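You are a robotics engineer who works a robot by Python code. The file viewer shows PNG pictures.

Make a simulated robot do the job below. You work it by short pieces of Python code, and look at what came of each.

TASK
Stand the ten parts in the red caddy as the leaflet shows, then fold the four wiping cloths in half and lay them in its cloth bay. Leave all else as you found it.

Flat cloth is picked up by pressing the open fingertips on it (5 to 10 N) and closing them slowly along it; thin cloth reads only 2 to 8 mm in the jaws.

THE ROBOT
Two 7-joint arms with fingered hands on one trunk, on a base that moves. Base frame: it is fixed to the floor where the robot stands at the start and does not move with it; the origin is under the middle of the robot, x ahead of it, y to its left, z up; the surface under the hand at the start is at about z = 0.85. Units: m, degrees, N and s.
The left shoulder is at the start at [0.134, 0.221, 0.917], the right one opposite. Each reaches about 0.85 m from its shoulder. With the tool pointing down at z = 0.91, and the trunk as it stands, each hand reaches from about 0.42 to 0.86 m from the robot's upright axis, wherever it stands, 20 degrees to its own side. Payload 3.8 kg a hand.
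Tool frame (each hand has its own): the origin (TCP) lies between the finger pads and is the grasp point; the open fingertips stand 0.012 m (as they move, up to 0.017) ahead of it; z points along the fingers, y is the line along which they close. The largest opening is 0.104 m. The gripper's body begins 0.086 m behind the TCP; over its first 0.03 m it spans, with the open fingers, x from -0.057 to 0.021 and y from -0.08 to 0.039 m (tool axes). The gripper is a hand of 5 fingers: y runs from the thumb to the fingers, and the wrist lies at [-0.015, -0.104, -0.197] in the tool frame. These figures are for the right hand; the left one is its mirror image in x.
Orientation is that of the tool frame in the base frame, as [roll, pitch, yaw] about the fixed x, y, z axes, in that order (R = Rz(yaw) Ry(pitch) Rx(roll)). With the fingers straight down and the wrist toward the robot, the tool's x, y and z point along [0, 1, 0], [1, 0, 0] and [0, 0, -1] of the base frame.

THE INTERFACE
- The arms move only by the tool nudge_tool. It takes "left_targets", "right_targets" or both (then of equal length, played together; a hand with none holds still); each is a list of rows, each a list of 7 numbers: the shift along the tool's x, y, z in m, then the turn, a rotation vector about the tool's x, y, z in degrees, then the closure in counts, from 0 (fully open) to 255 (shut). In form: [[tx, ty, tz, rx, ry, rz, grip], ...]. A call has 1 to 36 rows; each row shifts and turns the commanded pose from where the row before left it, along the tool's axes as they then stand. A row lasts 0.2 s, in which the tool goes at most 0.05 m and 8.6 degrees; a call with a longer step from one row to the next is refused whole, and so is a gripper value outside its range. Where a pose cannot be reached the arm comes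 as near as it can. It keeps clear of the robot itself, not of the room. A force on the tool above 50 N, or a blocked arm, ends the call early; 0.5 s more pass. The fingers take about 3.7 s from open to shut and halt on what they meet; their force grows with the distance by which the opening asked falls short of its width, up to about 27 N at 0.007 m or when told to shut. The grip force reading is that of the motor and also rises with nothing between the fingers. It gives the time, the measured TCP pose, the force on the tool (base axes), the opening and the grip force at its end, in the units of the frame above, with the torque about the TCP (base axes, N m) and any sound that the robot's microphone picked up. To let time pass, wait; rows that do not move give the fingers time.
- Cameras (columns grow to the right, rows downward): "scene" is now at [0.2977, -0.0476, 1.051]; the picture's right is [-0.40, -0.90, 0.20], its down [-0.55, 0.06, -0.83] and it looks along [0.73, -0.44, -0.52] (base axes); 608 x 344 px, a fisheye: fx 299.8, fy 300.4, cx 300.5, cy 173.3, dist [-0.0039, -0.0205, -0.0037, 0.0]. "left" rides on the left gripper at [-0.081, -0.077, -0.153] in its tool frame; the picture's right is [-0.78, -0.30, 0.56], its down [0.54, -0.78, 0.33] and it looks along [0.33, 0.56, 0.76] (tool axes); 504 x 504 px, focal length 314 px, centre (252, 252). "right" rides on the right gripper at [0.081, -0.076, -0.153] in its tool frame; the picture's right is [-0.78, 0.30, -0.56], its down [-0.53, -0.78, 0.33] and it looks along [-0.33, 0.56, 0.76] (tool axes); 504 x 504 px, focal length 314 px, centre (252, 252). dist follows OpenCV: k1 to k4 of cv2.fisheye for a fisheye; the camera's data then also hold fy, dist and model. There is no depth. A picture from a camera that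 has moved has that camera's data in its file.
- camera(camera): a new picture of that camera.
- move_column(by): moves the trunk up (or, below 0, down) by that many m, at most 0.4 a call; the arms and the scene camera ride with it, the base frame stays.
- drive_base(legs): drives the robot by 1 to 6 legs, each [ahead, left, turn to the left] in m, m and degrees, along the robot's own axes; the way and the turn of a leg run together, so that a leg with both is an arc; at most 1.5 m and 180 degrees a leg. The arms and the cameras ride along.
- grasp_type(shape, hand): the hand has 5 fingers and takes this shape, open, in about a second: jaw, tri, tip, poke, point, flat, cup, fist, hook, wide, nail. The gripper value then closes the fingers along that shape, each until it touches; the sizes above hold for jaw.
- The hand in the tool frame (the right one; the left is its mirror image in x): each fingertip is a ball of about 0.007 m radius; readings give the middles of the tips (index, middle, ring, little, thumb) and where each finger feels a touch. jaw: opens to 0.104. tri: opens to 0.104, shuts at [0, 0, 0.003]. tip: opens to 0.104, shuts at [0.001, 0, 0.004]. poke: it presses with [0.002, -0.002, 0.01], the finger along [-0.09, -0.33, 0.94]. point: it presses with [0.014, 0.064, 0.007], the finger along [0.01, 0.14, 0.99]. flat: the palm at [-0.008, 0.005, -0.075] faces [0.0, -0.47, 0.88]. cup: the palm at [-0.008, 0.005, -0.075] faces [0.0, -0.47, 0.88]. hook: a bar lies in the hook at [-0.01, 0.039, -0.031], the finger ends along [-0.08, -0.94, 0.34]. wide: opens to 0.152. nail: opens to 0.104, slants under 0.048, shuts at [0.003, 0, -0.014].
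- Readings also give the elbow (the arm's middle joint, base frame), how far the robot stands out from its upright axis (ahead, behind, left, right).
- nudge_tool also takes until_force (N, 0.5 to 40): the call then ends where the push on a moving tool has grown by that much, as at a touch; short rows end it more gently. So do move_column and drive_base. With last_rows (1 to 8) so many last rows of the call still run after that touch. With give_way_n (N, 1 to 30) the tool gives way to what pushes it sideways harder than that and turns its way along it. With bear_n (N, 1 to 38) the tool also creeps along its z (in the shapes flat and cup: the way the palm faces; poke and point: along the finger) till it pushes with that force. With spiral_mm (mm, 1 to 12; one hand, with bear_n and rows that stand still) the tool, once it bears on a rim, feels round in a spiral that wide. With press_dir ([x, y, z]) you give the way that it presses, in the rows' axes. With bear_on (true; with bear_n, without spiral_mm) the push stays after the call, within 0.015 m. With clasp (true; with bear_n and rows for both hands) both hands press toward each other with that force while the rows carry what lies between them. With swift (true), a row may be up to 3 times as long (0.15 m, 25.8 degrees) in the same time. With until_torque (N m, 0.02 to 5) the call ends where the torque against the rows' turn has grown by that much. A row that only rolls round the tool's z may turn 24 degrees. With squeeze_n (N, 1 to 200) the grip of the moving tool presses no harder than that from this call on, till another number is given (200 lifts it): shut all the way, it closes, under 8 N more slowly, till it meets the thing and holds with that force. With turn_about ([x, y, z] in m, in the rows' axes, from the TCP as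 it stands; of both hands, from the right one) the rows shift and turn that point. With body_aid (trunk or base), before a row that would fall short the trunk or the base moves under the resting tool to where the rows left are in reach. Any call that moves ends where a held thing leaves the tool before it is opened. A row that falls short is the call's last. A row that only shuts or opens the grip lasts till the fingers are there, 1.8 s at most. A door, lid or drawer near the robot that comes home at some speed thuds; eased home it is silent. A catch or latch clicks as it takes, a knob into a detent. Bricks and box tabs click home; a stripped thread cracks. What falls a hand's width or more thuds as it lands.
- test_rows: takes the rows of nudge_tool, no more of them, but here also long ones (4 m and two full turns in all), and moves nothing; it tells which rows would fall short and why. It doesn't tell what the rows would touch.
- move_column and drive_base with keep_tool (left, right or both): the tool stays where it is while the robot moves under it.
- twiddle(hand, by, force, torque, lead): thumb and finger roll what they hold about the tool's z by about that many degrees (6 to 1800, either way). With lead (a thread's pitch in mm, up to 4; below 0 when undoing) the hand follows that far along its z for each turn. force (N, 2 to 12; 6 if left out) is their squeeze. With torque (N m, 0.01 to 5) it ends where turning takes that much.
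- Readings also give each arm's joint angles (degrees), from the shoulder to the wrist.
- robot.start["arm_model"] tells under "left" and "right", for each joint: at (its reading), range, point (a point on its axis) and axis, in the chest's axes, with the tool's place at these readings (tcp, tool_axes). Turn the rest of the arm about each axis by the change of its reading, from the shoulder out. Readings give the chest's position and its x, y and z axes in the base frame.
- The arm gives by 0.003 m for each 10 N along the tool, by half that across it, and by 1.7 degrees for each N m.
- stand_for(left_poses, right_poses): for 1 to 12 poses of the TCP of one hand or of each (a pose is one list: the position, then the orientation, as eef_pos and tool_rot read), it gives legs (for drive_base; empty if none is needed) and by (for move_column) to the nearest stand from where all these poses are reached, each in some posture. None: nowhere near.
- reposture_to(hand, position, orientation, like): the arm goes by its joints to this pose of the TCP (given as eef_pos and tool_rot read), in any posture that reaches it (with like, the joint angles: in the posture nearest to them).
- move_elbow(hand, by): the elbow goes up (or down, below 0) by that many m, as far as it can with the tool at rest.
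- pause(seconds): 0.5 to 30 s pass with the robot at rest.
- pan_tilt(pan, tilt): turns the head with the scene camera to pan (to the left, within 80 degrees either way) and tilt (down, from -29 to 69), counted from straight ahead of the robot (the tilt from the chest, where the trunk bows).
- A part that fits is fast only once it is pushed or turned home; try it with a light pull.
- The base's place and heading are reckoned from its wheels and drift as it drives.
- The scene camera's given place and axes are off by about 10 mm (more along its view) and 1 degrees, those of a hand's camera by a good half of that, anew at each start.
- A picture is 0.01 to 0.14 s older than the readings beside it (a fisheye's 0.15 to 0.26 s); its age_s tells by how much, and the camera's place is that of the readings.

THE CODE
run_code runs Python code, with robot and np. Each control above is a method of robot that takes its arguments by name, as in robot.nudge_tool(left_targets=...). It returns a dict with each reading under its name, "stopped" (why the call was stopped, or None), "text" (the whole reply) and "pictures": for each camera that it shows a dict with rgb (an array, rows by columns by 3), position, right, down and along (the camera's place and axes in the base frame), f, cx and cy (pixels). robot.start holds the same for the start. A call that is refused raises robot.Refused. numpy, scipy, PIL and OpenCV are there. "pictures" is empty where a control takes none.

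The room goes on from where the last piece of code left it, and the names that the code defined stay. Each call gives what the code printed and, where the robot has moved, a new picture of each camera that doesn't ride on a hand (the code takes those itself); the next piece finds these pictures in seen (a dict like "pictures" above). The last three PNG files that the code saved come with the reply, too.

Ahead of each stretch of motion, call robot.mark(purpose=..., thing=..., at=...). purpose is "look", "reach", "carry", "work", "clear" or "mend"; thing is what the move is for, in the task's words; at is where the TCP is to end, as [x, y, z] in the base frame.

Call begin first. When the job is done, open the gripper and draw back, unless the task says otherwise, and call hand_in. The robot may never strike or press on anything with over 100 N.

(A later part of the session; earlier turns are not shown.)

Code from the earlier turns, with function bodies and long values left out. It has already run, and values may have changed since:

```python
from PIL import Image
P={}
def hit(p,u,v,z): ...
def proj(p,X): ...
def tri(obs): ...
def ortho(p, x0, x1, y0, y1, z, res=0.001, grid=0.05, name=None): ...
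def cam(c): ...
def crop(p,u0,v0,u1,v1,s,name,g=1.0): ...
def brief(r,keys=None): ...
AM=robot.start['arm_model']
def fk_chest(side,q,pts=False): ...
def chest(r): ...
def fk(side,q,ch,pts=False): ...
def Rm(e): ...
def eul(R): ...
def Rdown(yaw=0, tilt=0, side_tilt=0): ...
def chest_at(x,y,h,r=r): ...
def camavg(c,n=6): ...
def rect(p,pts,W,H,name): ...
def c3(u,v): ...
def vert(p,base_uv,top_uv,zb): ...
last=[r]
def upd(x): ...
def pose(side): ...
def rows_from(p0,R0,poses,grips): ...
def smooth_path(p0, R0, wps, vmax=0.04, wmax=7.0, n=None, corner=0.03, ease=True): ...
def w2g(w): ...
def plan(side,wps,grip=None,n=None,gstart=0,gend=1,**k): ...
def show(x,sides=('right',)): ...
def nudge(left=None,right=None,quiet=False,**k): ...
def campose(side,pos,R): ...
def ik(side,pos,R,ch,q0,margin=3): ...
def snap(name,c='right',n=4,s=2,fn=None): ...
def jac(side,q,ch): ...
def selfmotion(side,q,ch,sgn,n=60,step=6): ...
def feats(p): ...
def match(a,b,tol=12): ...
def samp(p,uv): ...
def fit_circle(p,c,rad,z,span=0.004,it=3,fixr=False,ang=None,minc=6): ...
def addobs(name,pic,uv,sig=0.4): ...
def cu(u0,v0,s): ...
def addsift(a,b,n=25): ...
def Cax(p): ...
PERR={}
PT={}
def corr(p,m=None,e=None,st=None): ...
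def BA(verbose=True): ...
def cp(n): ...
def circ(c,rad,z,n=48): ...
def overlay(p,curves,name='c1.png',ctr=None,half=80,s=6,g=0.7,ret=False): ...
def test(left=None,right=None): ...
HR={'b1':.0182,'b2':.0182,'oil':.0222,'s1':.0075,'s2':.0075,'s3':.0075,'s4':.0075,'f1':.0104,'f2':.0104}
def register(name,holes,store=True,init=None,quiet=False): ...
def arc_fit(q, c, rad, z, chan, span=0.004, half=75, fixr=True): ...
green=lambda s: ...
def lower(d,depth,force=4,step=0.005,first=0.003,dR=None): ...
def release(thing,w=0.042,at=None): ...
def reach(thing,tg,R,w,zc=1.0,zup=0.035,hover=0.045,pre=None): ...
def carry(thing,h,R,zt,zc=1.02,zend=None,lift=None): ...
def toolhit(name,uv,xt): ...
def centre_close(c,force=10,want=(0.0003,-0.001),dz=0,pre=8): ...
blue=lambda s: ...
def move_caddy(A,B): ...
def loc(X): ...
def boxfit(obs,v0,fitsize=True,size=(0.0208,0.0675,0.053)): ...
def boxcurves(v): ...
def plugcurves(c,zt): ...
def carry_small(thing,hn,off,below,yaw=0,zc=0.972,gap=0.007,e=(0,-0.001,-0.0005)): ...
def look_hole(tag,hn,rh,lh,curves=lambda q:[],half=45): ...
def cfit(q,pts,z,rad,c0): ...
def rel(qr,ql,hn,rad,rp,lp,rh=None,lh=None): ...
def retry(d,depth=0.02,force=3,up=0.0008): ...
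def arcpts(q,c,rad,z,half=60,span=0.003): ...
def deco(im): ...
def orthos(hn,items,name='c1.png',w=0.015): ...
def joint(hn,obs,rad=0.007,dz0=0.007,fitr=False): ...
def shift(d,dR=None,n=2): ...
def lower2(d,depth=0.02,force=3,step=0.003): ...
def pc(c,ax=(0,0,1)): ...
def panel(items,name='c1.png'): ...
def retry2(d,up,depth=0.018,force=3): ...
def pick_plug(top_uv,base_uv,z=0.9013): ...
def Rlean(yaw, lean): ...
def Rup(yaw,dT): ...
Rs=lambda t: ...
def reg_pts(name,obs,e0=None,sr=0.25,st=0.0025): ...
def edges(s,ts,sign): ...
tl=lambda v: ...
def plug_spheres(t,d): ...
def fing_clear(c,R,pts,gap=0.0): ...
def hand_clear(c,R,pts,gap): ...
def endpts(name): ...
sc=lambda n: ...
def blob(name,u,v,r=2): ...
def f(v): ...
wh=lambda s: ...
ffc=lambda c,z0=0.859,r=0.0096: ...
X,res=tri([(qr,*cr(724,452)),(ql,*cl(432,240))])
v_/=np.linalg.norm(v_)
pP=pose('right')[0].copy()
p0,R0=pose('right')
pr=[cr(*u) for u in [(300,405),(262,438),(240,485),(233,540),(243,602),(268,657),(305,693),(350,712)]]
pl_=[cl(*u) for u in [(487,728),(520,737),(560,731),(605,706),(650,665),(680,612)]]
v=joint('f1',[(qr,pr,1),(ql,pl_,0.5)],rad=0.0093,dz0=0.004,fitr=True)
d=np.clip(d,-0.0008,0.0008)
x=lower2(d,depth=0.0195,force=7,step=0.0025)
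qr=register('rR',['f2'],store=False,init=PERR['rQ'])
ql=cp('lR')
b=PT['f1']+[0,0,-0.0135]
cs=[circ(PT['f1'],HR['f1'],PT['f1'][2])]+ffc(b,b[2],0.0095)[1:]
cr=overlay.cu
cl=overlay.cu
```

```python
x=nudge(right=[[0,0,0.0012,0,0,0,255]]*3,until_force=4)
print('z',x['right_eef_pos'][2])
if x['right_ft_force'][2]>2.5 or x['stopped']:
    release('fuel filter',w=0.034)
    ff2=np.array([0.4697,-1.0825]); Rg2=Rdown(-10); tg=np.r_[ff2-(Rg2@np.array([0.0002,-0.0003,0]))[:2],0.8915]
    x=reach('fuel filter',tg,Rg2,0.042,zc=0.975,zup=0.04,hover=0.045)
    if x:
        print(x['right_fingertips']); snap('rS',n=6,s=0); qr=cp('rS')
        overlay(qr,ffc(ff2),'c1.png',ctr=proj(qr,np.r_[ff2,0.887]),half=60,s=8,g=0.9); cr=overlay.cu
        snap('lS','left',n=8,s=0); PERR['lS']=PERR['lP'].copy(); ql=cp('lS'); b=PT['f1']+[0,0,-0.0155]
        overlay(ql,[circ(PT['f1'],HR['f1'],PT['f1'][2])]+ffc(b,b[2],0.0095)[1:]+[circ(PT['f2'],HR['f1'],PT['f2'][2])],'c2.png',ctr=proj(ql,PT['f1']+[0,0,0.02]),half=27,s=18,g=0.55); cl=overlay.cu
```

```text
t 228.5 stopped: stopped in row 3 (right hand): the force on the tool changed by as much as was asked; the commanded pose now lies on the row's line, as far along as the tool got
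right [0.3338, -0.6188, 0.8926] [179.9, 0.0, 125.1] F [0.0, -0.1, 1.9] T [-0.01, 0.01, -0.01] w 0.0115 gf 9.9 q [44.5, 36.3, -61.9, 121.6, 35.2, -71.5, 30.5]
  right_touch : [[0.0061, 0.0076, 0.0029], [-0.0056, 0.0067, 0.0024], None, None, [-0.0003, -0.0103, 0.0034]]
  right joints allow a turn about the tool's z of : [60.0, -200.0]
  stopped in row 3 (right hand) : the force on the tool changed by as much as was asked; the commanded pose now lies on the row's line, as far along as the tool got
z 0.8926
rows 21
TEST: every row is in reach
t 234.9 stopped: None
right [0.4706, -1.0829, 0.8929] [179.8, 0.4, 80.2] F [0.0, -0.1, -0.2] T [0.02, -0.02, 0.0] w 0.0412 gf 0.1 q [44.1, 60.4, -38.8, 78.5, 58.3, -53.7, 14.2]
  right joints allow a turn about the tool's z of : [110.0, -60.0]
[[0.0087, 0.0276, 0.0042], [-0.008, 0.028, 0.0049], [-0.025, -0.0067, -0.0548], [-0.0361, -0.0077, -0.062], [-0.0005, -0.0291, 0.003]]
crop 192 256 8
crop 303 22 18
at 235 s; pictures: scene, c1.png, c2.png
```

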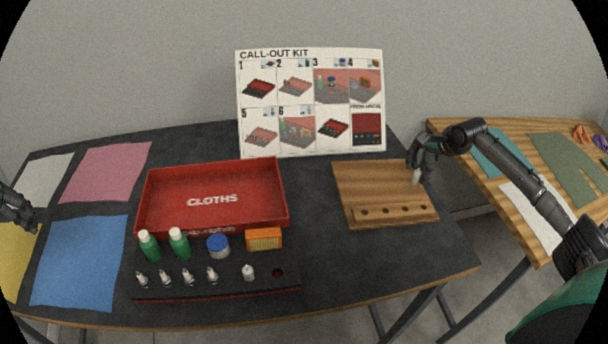

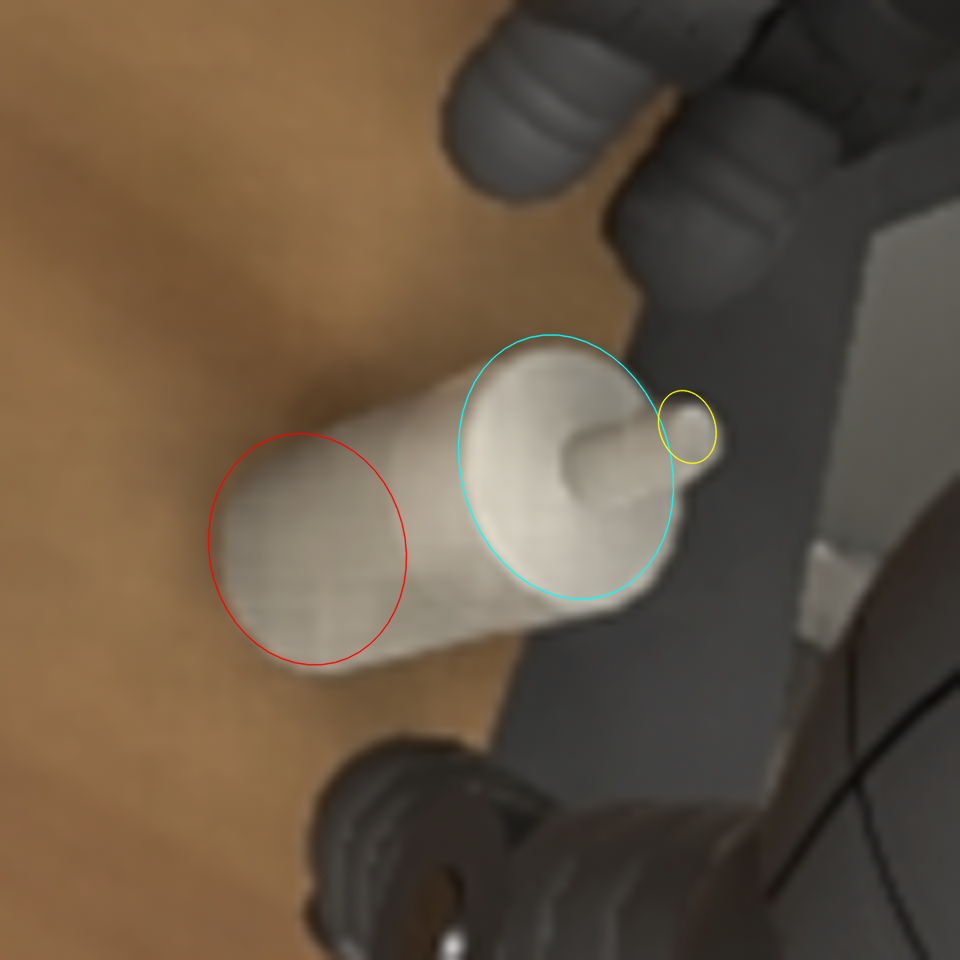

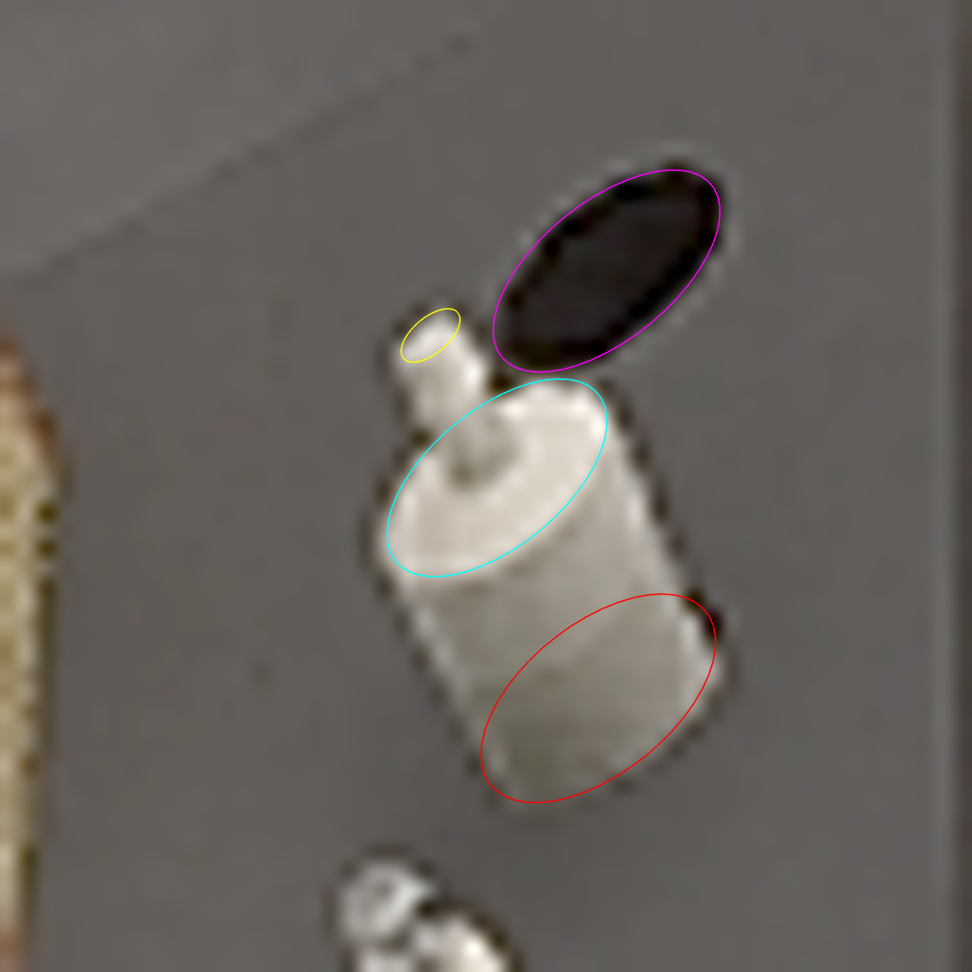

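```python
c=ff2+(hit(qr,*cr(570,477),0.8975)-hit(qr,*cr(566,467),0.8975))[:2]; print(c)
x=centre_close(c,force=10,want=(0.0002,-0.0003),pre=10,dz=-0.0012); print(x['right_fingertips'])
snap('rT',n=6,s=0); qr=cp('rT'); p0,R0=pose('right'); zpick=p0[2]; print('in tool',R0.T@(np.r_[c,0.859]-p0))
overlay(qr,ffc(c),'c3.png',ctr=proj(qr,np.r_[c,0.887]),half=60,s=8,g=0.9)
ok=0.009<x['right_gripper_width']<0.017 and all(x['right_touch'][i] is not None for i in (0,1,4))
if ok:
    x=carry_small('fuel filter','f2',(0.0,-0.0007),zpick-0.859,yaw=35,zc=0.972,gap=0.0045,e=(-0.0011,0.0001,0))
    snap('rU',n=8,s=0); snap('lU','left',n=10,s=0); PERR['lU']=PERR['lP'].copy(); PERR['rU']=PERR['rQ'].copy(); qr=cp('rU'); ql=cp('lU')
    b=PT['f2']+[0,0,0.0045]; b1=PT['f1']+[0,0,-0.0155]
    cs=[circ(PT['f2'],HR['f1'],PT['f2'][2])]+ffc(b,b[2],0.0095)+ffc(b1,b1[2],0.0095)[1:]
    overlay(qr,cs,'c1.png',ctr=proj(qr,PT['f2']+[0,0.015,0.02]),half=62,s=8,g=0.55); cr=overlay.cu
    overlay(ql,cs,'c2.png',ctr=proj(ql,PT['f2']+[0,0.01,0.012]),half=27,s=18,g=0.55); cl=overlay.cu
```

```text
[ 0.4691 -1.083 ]
shift [-0.0005 -0.0012  0.0012]
t 237.3 stopped: None
right [0.4692, -1.0832, 0.8926] [179.8, 0.4, 80.2] F [0.2, 0.1, 0.9] T [0.03, 0.01, 0.0] w 0.0095 gf 7.1 q [43.7, 60.7, -38.7, 78.8, 58.4, -53.5, 14.3]
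  left_mean force : [0.27, 0.1, -0.08]
  right_mean force : [0.17, 0.02, 0.77]
  right_touch : [[0.006, 0.0052, 0.0041], [-0.0058, 0.0061, 0.0041], None, None, [0.0, -0.0117, 0.0031]]
  right joints allow a turn about the tool's z of : [120.0, -60.0]
[[0.0098, 0.0094, 0.005], [-0.0085, 0.0118, 0.004], [-0.0251, -0.0073, -0.0624], [-0.0359, -0.0082, -0.0682], [-0.0005, -0.016, 0.0034]]
in tool [ 0.0004 -0.0003  0.0336]
crop 193 255 8
rows 19
TEST: every row is in reach
t 241.5 stopped: None
right [0.327, -0.6695, 0.9167] [179.9, -0.2, 124.9] F [0.1, 0.0, 0.0] T [0.0, 0.01, 0.0] w 0.0092 gf 10.3 q [41.8, 45.3, -54.3, 127.5, 42.5, -71.2, 26.3]
  right_touch : [[0.0083, 0.005, 0.003], [-0.0058, 0.0063, 0.004], None, None, [-0.0004, -0.011, 0.003]]
  right joints allow a turn about the tool's z of : [60.0, -210.0]
crop 167 240 8
crop 307 6 18
at 242 s; pictures: scene, c3.png, c1.png, c2.png
```

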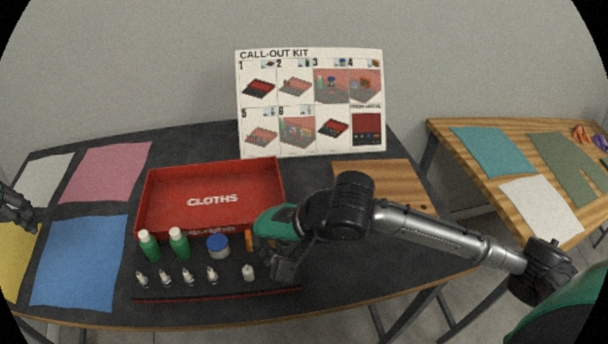

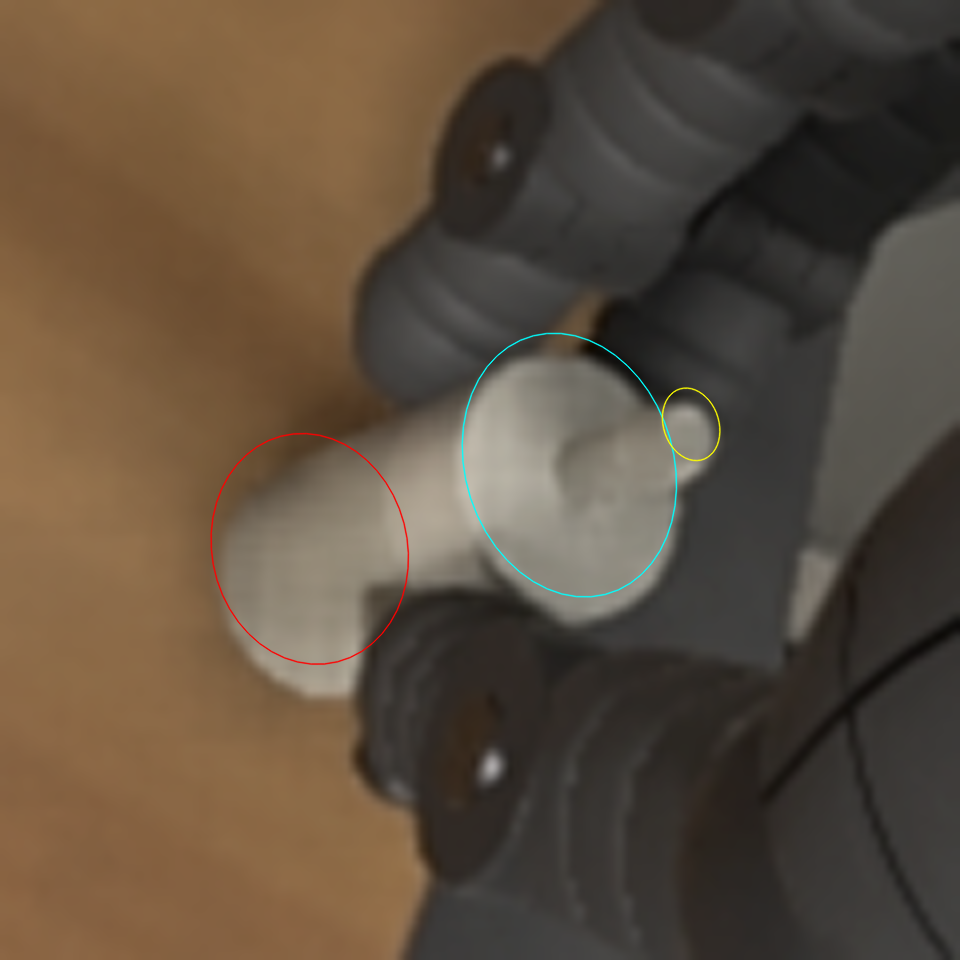

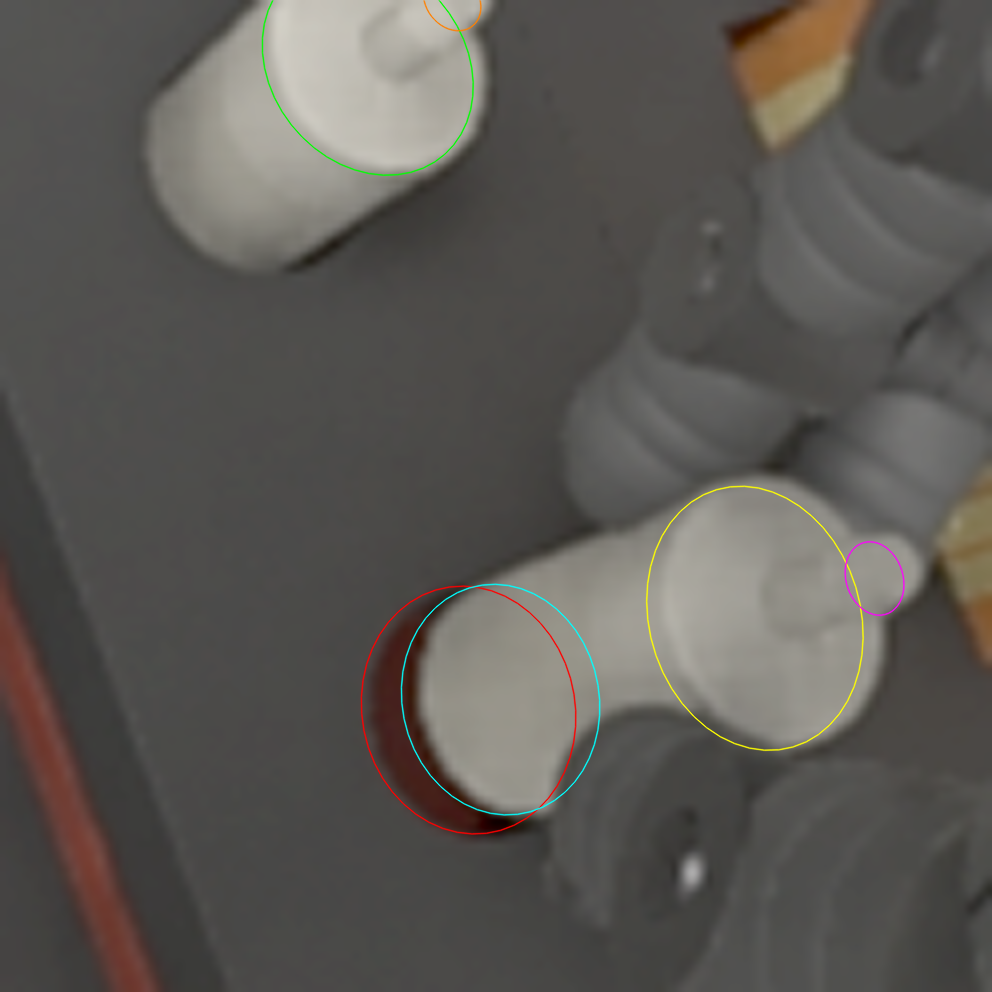

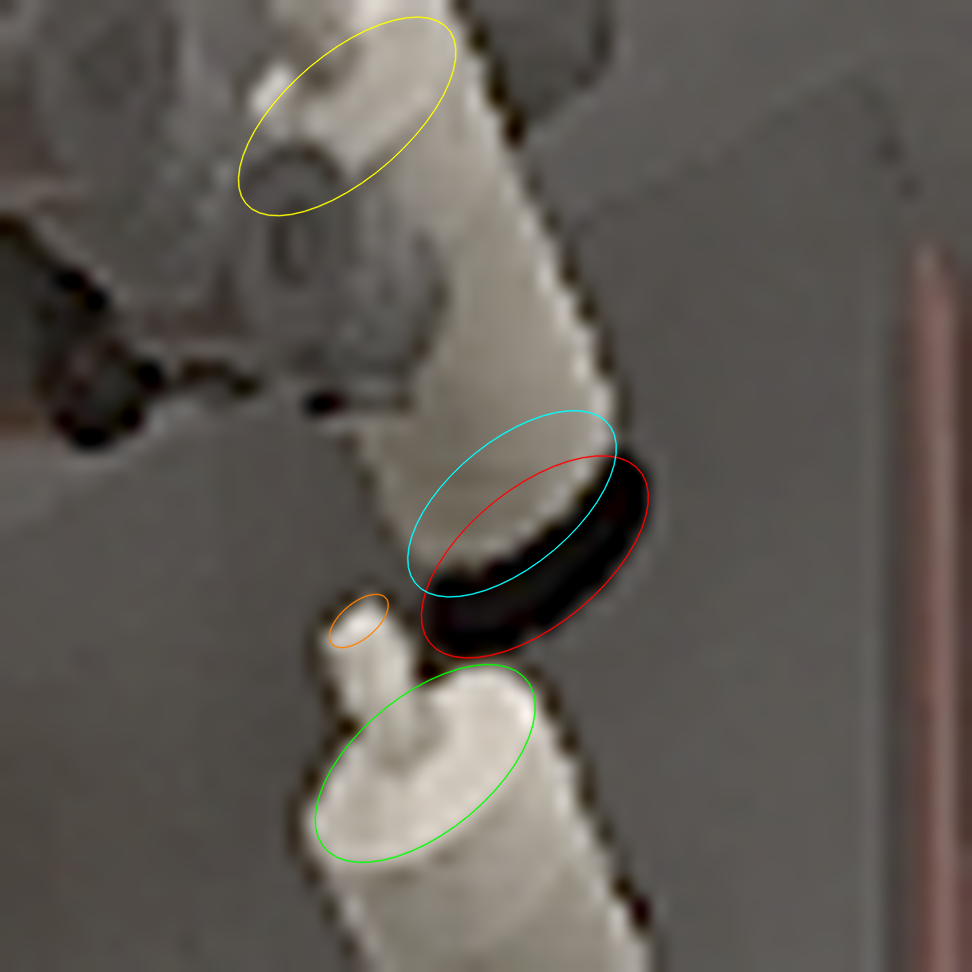

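```python
qr=reg_pts('rU',[(PT['f2'],proj(qr,PT['f2'])+np.array([7,2])/8,0.05)],PERR['rU'],0.1,0.001)
overlay(qr,[circ(PT['f2'],HR['f1'],PT['f2'][2])],'c1.png',ctr=proj(qr,PT['f2']+[0,0,0.003]),half=24,s=20,g=0.5); cr3=overlay.cu
pr=[cr(*u) for u in [(470,592),(440,617),(422,655),(419,695),(426,735),(445,773),(478,803),(520,817)]]
pl_=[cl(*u) for u in [(420,560),(445,573),(480,567),(530,540),(575,497),(607,445)]]
v=joint('f2',[(qr,pr,1),(ql,pl_,0.5)],rad=0.0093,dz0=0.006,fitr=True)
X,res=tri([(qr,*cr(772,610)),(ql,*cl(345,85))]); print('top',(X-PT['f2'])*1000,res)
```

```text
rU [ 0.01  0.   -0.  ] [-0.4  0.8 -0.5] 0.44
crop 204 303 20
offset x,y,dz,r (mm) [-0.41  0.03  7.77  9.47] res 0.21
top [-0.9569  0.6348 45.5597] [array([ 0.1, -0. ]), array([0., 0.])]
at 242 s; pictures: c1.png
```

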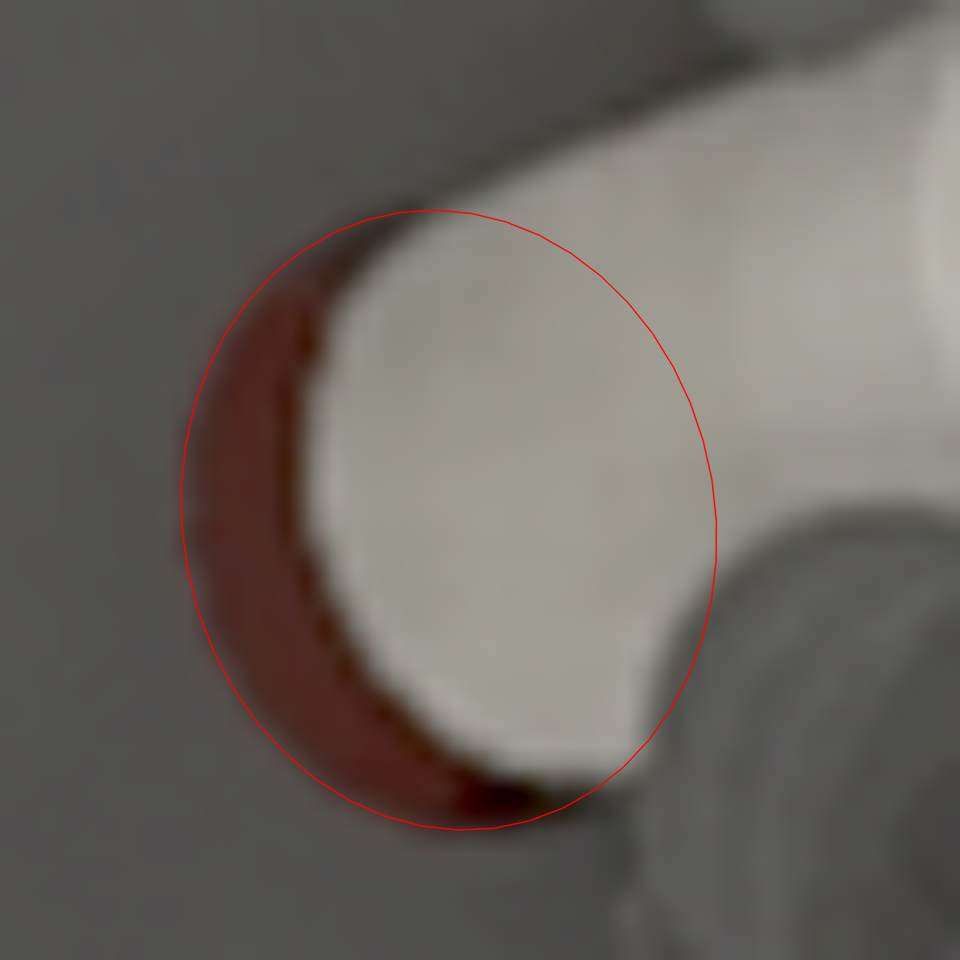

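```python
x=lower2([0.0001,-0.0001],depth=0.0265,force=6,step=0.0025); print(x['right_fingertips'])
snap('rV',n=6,s=0); snap('lV','left',n=8,s=0); PERR['rV']=PERR['rU'].copy(); qr=cp('rV'); PERR['lV']=PERR['lP'].copy(); ql=cp('lV')
b=PT['f2']+[0,0,-0.0155]; cs=[circ(PT['f2'],HR['f1'],PT['f2'][2])]+ffc(b,b[2],0.0095)[1:]+ffc(b1,b1[2],0.0095)[1:]
overlay(qr,cs,'c1.png',ctr=proj(qr,PT['f2']+[0,0.02,0.02]),half=70,s=7,g=0.55); cr=overlay.cu
overlay(ql,cs,'c2.png',ctr=proj(ql,PT['f2']+[0,0.01,0.012]),half=27,s=18,g=0.55); cl=overlay.cu
```

```text
t 244.2 stopped: None
right [0.3272, -0.6692, 0.8941] [179.7, -0.2, 124.8] F [-0.3, -0.8, 5.8] T [0.0, 0.05, 0.01] w 0.0095 gf 9.5 q [39.5, 45.3, -55.6, 125.9, 39.7, -68.1, 25.8]
  right_touch : [[0.0059, 0.0044, 0.0045], [-0.0065, 0.0054, 0.004], None, None, [0.0008, -0.0117, 0.0027]]
  right joints allow a turn about the tool's z of : [70.0, -200.0]
[[0.0093, 0.0081, 0.0043], [-0.0086, 0.0108, 0.0038], [-0.0255, -0.004, -0.0664], [-0.0372, -0.0048, -0.0707], [0.0, -0.0171, 0.0038]]
crop 175 216 7
crop 306 7 18
at 244 s; pictures: scene, c1.png, c2.png
```

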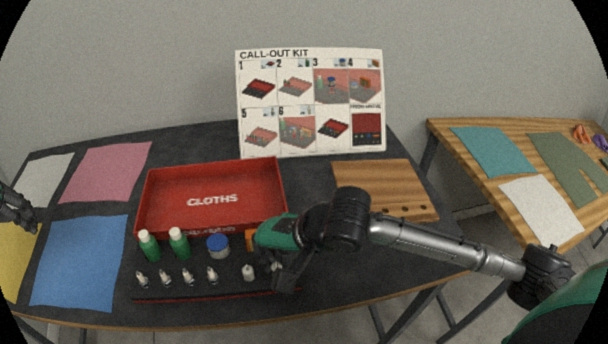

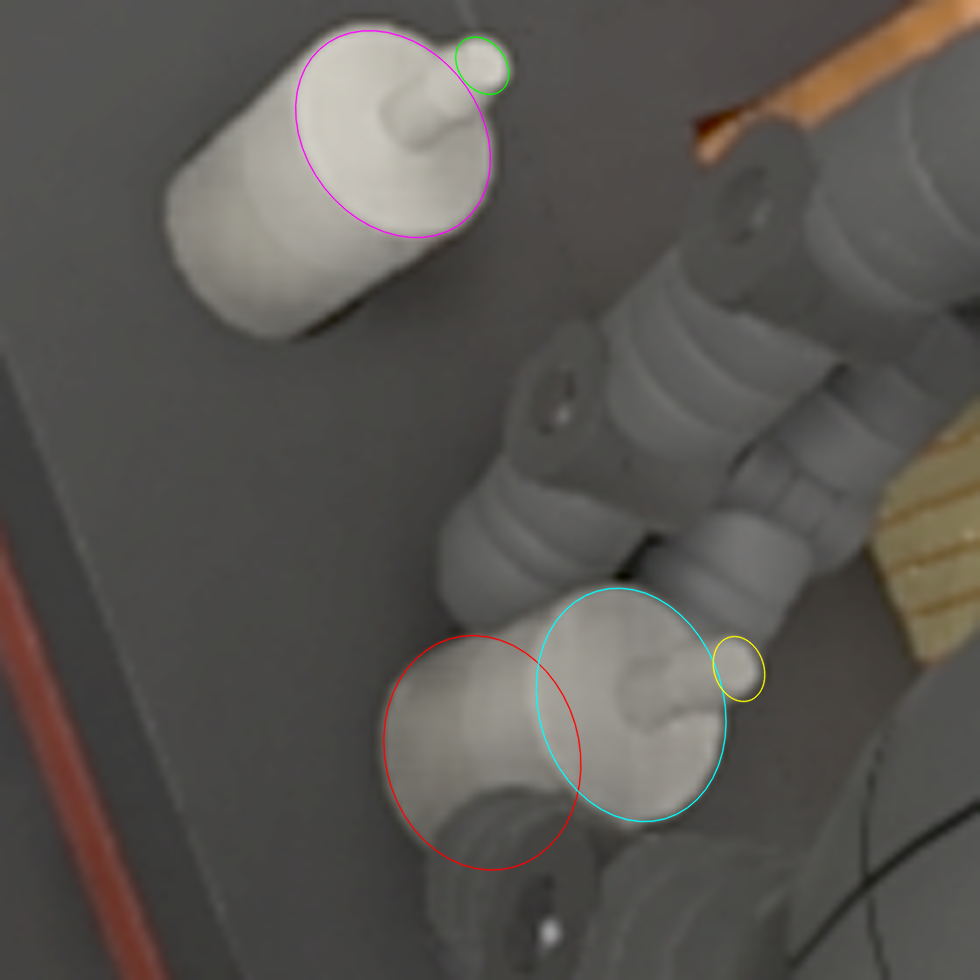

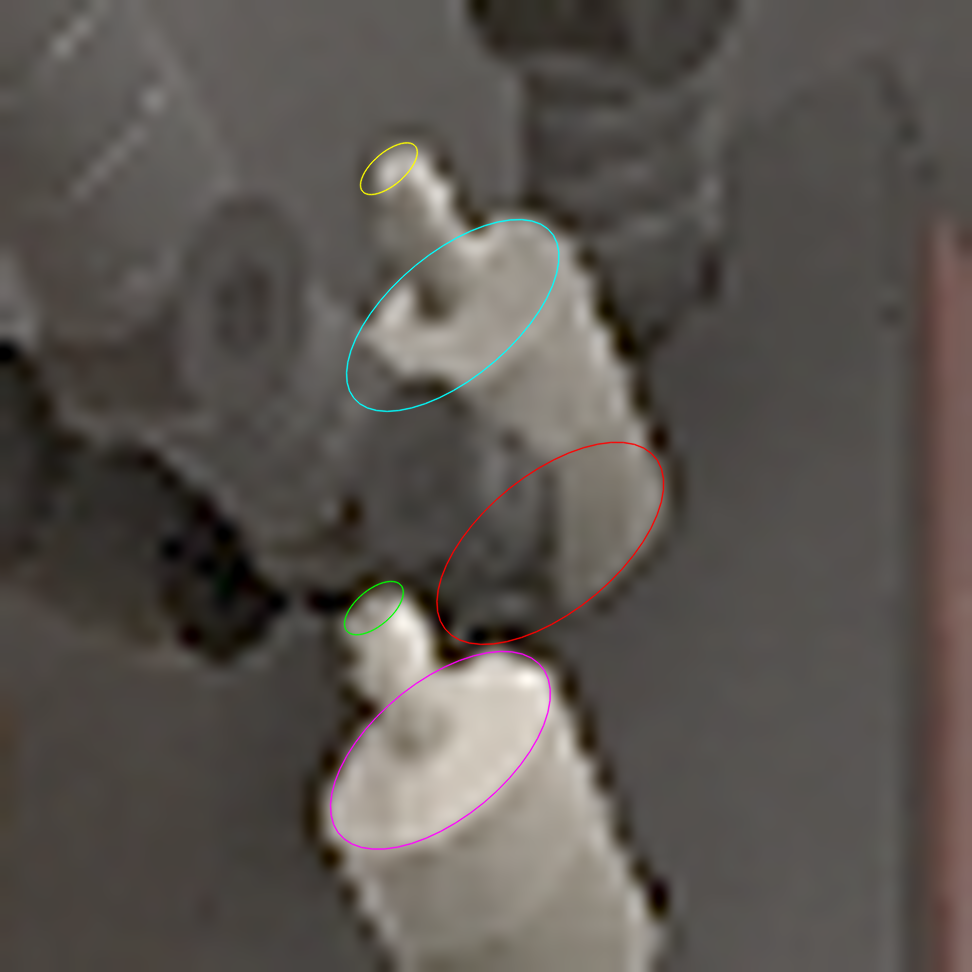

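```python
S=robot.start
for k in ['chest position','chest axes','stands out','trunk travel left (down, up)','head pan, tilt','left_eef_pos','right_eef_pos','left_joint angles','right_joint angles']: print(k,S.get(k),'|',last[0].get(k))
print(AM['left']['range'],AM['right']['range']); print(AM['left']['point'][:2],AM['right']['point'][:2])
print([ (k,p['position'].round(3) if hasattr(p['position'],'round') else p['position']) for k,p in P.items() if p.get('cam')=='scene'])
snap('sW','scene',n=8,s=2); snap('lW','left',n=6,s=2); PERR['lW']=PERR['lP'].copy()
ortho(cp('sW'),0.25,1.0,-0.85,0.25,0.851,res=0.001,name='c1.png')
```

```text
chest position [0.099, -0.0001, 0.9343] | [-0.0752, -0.5804, 1.2138]
chest axes [[0.8963, 0.0001, -0.4435], [0.0, 1.0, 0.0001], [0.4435, -0.0001, 0.8963]] | [[0.9916, -0.1028, -0.078], [0.1031, 0.9947, 0.0], [0.0775, -0.008, 0.997]]
stands out [0.64, 0.32, 0.33, 0.56] | [0.46, 0.32, 0.58, 0.48]
trunk travel left (down, up) [-0.035, 0.421] | [-0.285, 0.171]
head pan, tilt [-26.2, 8.2] | [-12.1, 36.0]
left_eef_pos [0.5599, -0.0413, 1.0163] | [0.3597, -0.2, 1.0599]
right_eef_pos [0.3461, -0.4873, 0.9736] | [0.3272, -0.6692, 0.8941]
left_joint angles [152.4, 14.7, -81.7, 83.8, -91.9, 97.8, -111.2] | [5.1, 67.6, 25.7, 100.3, 102.9, -98.3, -53.1]
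right_joint angles [-49.5, 66.7, 129.9, 112.9, 105.6, -103.5, 4.8] | [39.5, 45.3, -55.6, 125.9, 39.7, -68.1, 25.8]
[[-66.0, 170.0], [-23.0, 147.0], [-147.0, 147.0], [2.0, 144.0], [-164.0, 164.0], [-115.0, 115.0], [-172.0, 172.0]] [[-66.0, 170.0], [-23.0, 147.0], [-147.0, 147.0], [2.0, 144.0], [-164.0, 164.0], [-115.0, 115.0], [-172.0, 172.0]]
[[0.0396, 0.1522, 0.0001], [0.0396, 0.2212, 0.0001]] [[0.0396, -0.152, 0.0002], [0.0396, -0.221, 0.0002]]
[('scene4', array([ 0.061, -0.616,  1.344])), ('s16', array([ 0.06 , -0.615,  1.345])), ('s18', array([ 0.06 , -0.615,  1.345])), ('s22', array([ 0.061, -0.615,  1.346])), ('s23', array([ 0.06 , -0.615,  1.346])), ('s32', array([ 0.06 , -0.615,  1.346])), ('s33', array([ 0.06 , -0.615,  1.346])), ('s35', array([ 0.06 , -0.615,  1.346])), ('s39', array([ 0.06 , -0.615,  1.345])), ('s40', array([ 0.06 , -0.615,  1.345])), ('s42', array([ 0.06 , -0.615,  1.345])), ('s45', array([ 0.061, -0.615,  1.345])), ('s46', array([ 0.061, -0.615,  1.345])), ('sA', array([ 0.061, -0.615,  1.344])), ('sD', array([ 0.061, -0.615,  1.344])), ('sF', array([ 0.061, -0.615,  1.345])), ('sF2', array([ 0.061, -0.615,  1.345])), ('sG', array([ 0.061, -0.615,  1.345]))]
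at 244 s; pictures: scene.png, left.png, c1.png
```

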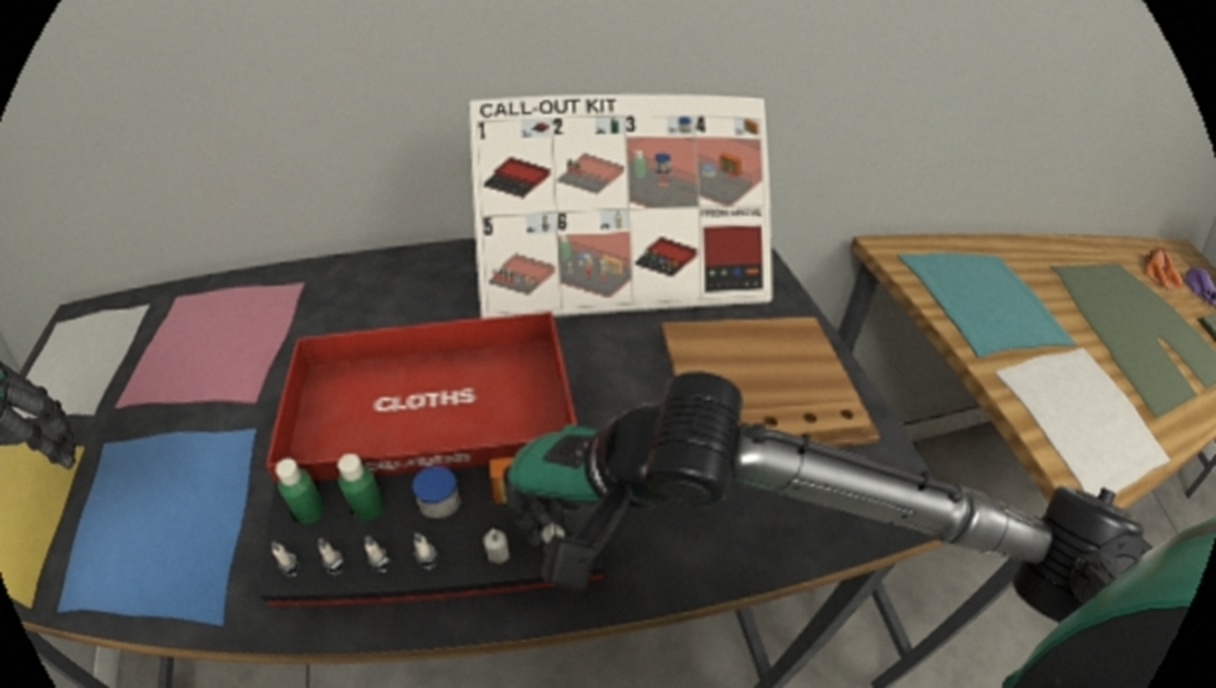

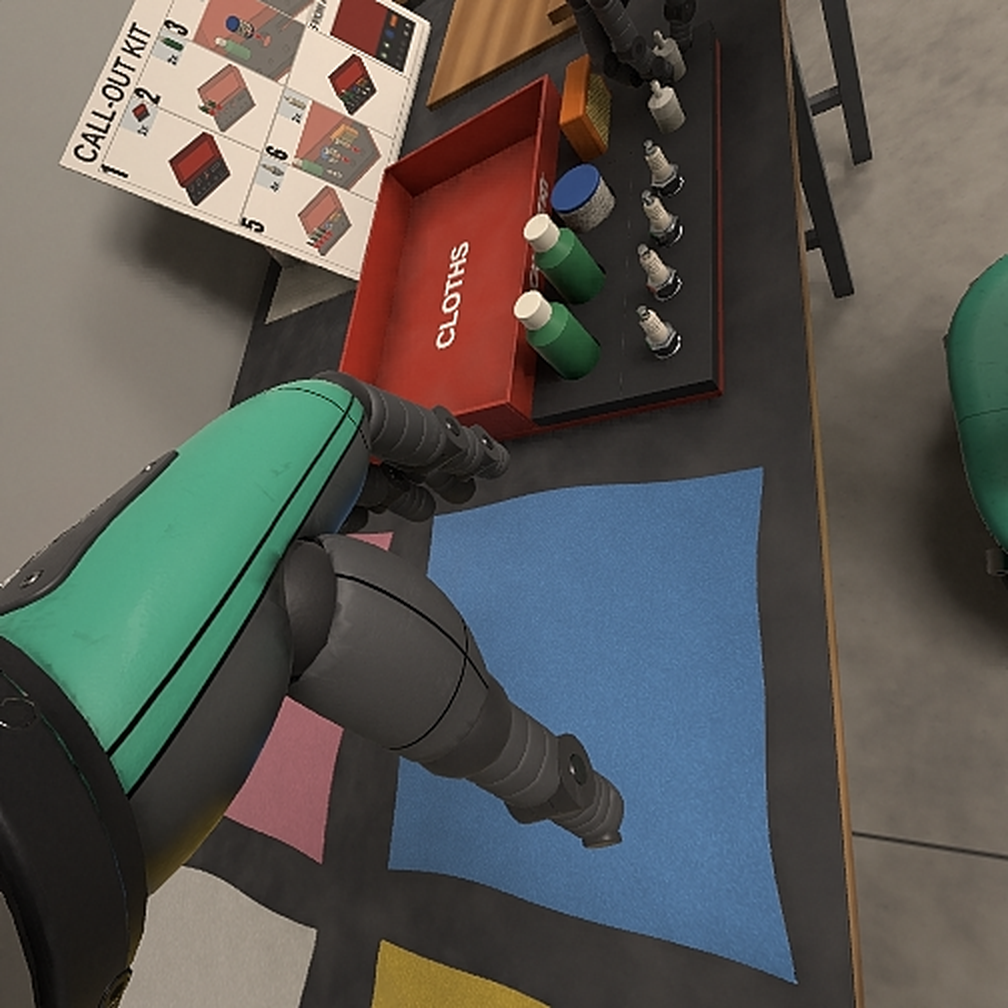

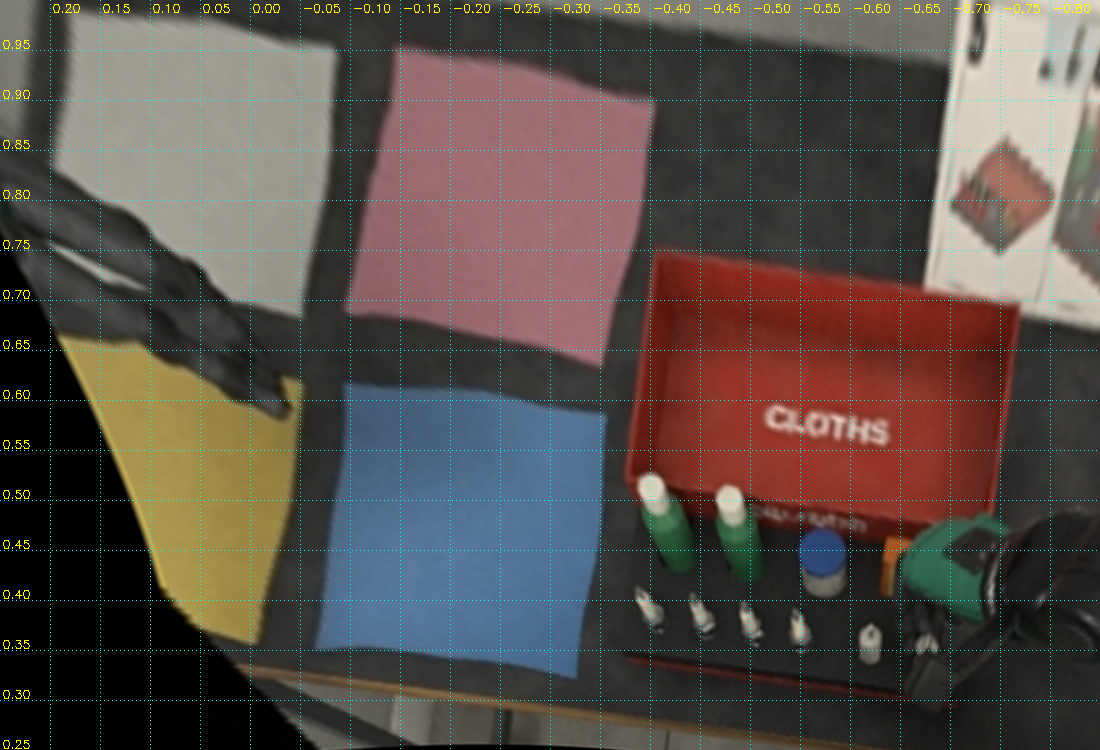

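```python
def chest_h(x,y,hd,h):
    t=h/0.25; cx=0.099+(-0.005-0.099)*t; cz=0.9343+(1.2138-0.9343)*t; b=26.3+(4.5-26.3)*t
    Rz=Rm([0,0,hd]); return Rz@np.array([cx,0,0])+[x,y,cz],Rz@Rm([0,b,0])
HW=0.108; TOE=8
def pair(c,yaw,z,hw=HW,toe=TOE,tilt=0):
    v=np.array([-np.sin(np.radians(yaw)),np.cos(np.radians(yaw))]); c=np.array(c[:2])
    return {'left':(np.r_[c+v*hw,z],Rdown(yaw-toe,tilt)),'right':(np.r_[c-v*hw,z],Rdown(yaw+toe,tilt))}
U=np.array([np.cos(np.radians(-7.5)),np.sin(np.radians(-7.5))]); bayc=np.array([0.546,-0.578])
tasks={'blue':pair((0.463,-0.216),-7,0.862),'blueup':pair((0.48,-0.216),-7,1.04),'pink':pair((0.785,-0.255),-10,0.862),'pinkup':pair((0.70,-0.255),-10,1.02),
 'yel':pair((0.50,0.075),-8,0.862),'yelup':pair((0.50,0.075),-8,1.03),'wh':pair((0.82,0.05),-7,0.862),'whup':pair((0.74,0.05),-7,1.02),'bayup':pair(bayc-U*0.04,-7.5,1.04),'baydn':pair(bayc+U*0.05,-7.5,0.885),'baydn2':pair(bayc-U*0.05,-7.5,0.885)}
qn=[25,35,-8,105,31,-80,15]
def ev(st,names):
    ch=chest_h(*st); out=[]
    for n in names:
        s=''
        for side in ('left','right'):
            q,ep,er=ik(side,*tasks[n][side],ch,qn); s+=' %s %s%s'%(side[0],np.round(q).astype(int).tolist(),' FAIL %.3f %.1f'%(ep,er) if ep>0.002 or er>1 else '')
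        print('  ',n,s)
for st in [(0.0,-0.33,-7.5,0.08),(0.0,-0.33,-7.5,0.15),(0.06,-0.33,-7.5,0.15),(0.0,-0.22,-7.5,0.08)]:
    print(st); ev(st,['blue','blueup','pink','pinkup','bayup','baydn','yel','yelup'])
for names in (['blue','pink','bayup','baydn'],['yel','wh'],['wh']):
    r_=robot.stand_for(left_poses=[list(tasks[n]['left'][0])+list(eul(tasks[n]['left'][1])) for n in names],right_poses=[list(tasks[n]['right'][0])+list(eul(tasks[n]['right'][1])) for n in names]); print(names,r_['text'])
```

```text
(0.0, -0.33, -7.5, 0.08)
   blue  l [30, 41, 16, 141, 52, -110, 20] FAIL 0.003 0.8 r [90, 14, -67, 122, 42, -112, 77]
   blueup  l [85, 64, -15, 122, 82, -112, 35] r [121, 11, -61, 104, 70, -112, 75]
   pink  l [87, 19, -16, 54, 31, -81, -9] r [103, -20, -29, 22, 12, -70, 26]
   pinkup  l [95, 23, -15, 73, 35, -106, 0] r [104, -15, -28, 56, 14, -102, 28]
   bayup  l [113, 6, -55, 91, 56, -112, 60] r [90, 53, -22, 109, 69, -112, 26]
   baydn  l [76, -10, -35, 85, 8, -104, 32] r [63, 34, -9, 103, 40, -101, 10]
   yel  l [27, 49, 47, 97, 60, -105, -29] r [118, -20, -90, 78, 60, -76, 93] FAIL 0.044 13.3
   yelup  l [56, 72, 24, 84, 74, -112, -19] r [150, -20, -90, 68, 92, -72, 85] FAIL 0.046 13.8
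(0.0, -0.33, -7.5, 0.15)
   blue  l [11, 37, 12, 137, 41, -94, 14] r [42, -2, -49, 118, -4, -110, 40]
   blueup  l [54, 52, -1, 127, 64, -112, 28] r [97, 11, -60, 109, 53, -112, 70]
   pink  l [81, 16, -17, 37, 30, -67, -14] r [95, -20, -47, 11, 27, -53, 28] FAIL 0.011 3.0
   pinkup  l [79, 24, -16, 72, 35, -96, -1] r [89, -13, -30, 56, 12, -94, 28]
   bayup  l [88, 2, -49, 95, 35, -112, 52] r [63, 41, -8, 112, 51, -112, 17]
   baydn  l [63, -8, -37, 79, 5, -92, 31] r [50, 32, -11, 97, 36, -89, 7]
   yel  l [16, 44, 42, 93, 58, -93, -33] r [94, -20, -90, 74, 42, -75, 89] FAIL 0.044 13.2
   yelup  l [40, 59, 33, 88, 63, -109, -24] r [128, -20, -90, 71, 76, -73, 87] FAIL 0.045 13.4
(0.06, -0.33, -7.5, 0.15)
   blue  l [6, 34, 19, 141, 46, -100, 12] FAIL 0.020 5.8 r [25, -9, -50, 128, -22, -112, 28]
   blueup  l [44, 59, 10, 138, 75, -112, 35] r [104, 15, -65, 119, 64, -112, 84]
   pink  l [65, 23, -16, 68, 33, -78, -4] r [75, -13, -33, 50, 6, -76, 29]
   pinkup  l [71, 29, -13, 91, 39, -104, 6] r [80, -9, -32, 77, 12, -105, 32]
   bayup  l [96, 9, -59, 105, 50, -112, 68] r [55, 50, -1, 124, 62, -112, 24]
   baydn  l [57, -7, -40, 93, 3, -99, 35] r [39, 38, -5, 111, 40, -91, 11]
   yel  l [9, 38, 54, 104, 59, -99, -35] r [92, -20, -90, 82, 41, -82, 94] FAIL 0.041 12.7
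   yelup  l [21, 60, 51, 99, 70, -112, -21] r [134, -20, -90, 78, 82, -74, 94] FAIL 0.041 12.2
(0.0, -0.22, -7.5, 0.08)
   blue  l [50, 40, -17, 141, 44, -112, 40] FAIL 0.003 0.9 r [76, 31, -51, 134, 41, -112, 63]
   blueup  l [104, 51, -39, 122, 78, -112, 52] r [115, 30, -54, 115, 73, -112, 66]
   pink  l [89, 9, -21, 50, 25, -79, 0] r [92, -5, -26, 45, 14, -79, 17]
   pinkup  l [97, 12, -20, 70, 29, -105, 8] r [99, -1, -25, 67, 20, -105, 21]
   bayup  l [110, -20, -46, 66, 32, -111, 51] r [83, 55, -9, 97, 65, -112, 7]
   baydn  l [92, -20, -47, 57, 17, -92, 44] r [64, 42, -3, 89, 47, -96, -4]
   yel  l [25, 43, 40, 117, 59, -106, -12] r [98, -20, -74, 81, 37, -104, 79]
   yelup  l [55, 69, 21, 103, 78, -112, 1] r [135, -20, -75, 66, 73, -98, 77]
['blue', 'pink', 'bayup', 'baydn'] legs: [[0.15, 0.225, 0.0], [0.0, 0.0, 15.0]]
by: -0.1
['yel', 'wh'] legs: [[0.225, 0.375, 0.0], [0.0, 0.0, 15.0]]
by: -0.1
['wh'] legs: [[0.225, 0.525, 0.0]]
by: -0.1
at 244 s; pictures: scene
```

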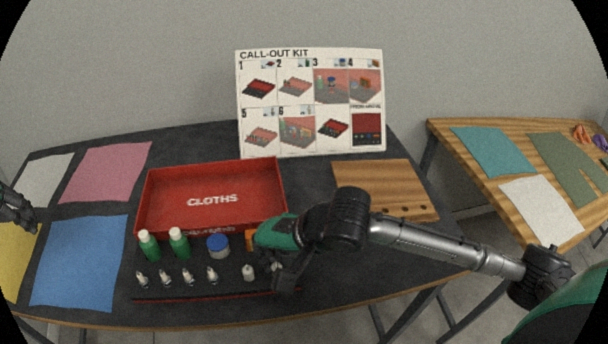

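```python
bx=np.array([-0.0698,-0.5816]); Rb=Rm([0,0,-5.7])
rel=lambda X:(Rb.T@(X-np.r_[bx,0])).round(3)
ql=cp('lW')
for uv in [(473,172),(478,230),(490,270),(497,280),(490,135)]:
    print(uv,[rel(hit(ql,*uv,z)).tolist() for z in (0.3,0.5,0.7,0.85,1.0)])
# thumbnails of hand pictures that look toward the robot
best=[]
for k,p in P.items():
    if p.get('cam') in('left','right') :
        uv=proj(p,np.r_[bx+[0.1,0],0.8]); 
        if -150<uv[0]<650 and -150<uv[1]<650: best.append((np.linalg.norm(uv-252),k))
best.sort(); print(best[:12])
ims=[P[k]['rgb'] for _,k in best[:3]]+[robot.start['pictures'][c]['rgb'] for c in ('left','right') if c in robot.start['pictures']]
while len(ims)<6: ims.append(np.zeros_like(ims[0]))
Image.fromarray(np.vstack([np.hstack(ims[:3]),np.hstack(ims[3:6])])).save('c1.png')
```

```text
(473, 172) [[0.23, -0.094, 0.3], [0.242, 0.026, 0.5], [0.254, 0.147, 0.7], [0.263, 0.238, 0.85], [0.272, 0.329, 1.0]]
(478, 230) [[0.245, 0.078, 0.3], [0.253, 0.161, 0.5], [0.262, 0.245, 0.7], [0.269, 0.307, 0.85], [0.275, 0.37, 1.0]]
(490, 270) [[0.237, 0.187, 0.3], [0.247, 0.246, 0.5], [0.258, 0.306, 0.7], [0.266, 0.351, 0.85], [0.274, 0.396, 1.0]]
(497, 280) [[0.228, 0.213, 0.3], [0.24, 0.267, 0.5], [0.253, 0.321, 0.7], [0.262, 0.361, 0.85], [0.271, 0.402, 1.0]]
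(490, 135) [[0.176, -0.198, 0.3], [0.2, -0.054, 0.5], [0.223, 0.089, 0.7], [0.241, 0.197, 0.85], [0.259, 0.304, 1.0]]
[(np.float64(433.3234315399143), 'l50'), (np.float64(433.57163709933593), 'l49'), (np.float64(433.7537707612097), 'lK'), (np.float64(433.843859073811), 'lJ'), (np.float64(433.8531600722839), 'l18'), (np.float64(433.8764869025078), 'l43'), (np.float64(433.9185671306022), 'lL'), (np.float64(433.9469368337473), 'l54'), (np.float64(433.97471300843694), 'l53'), (np.float64(433.99535588783334), 'l47'), (np.float64(433.9985252275882), 'lV'), (np.float64(433.9985252275882), 'lW')]
at 244 s; pictures: c1.png
```

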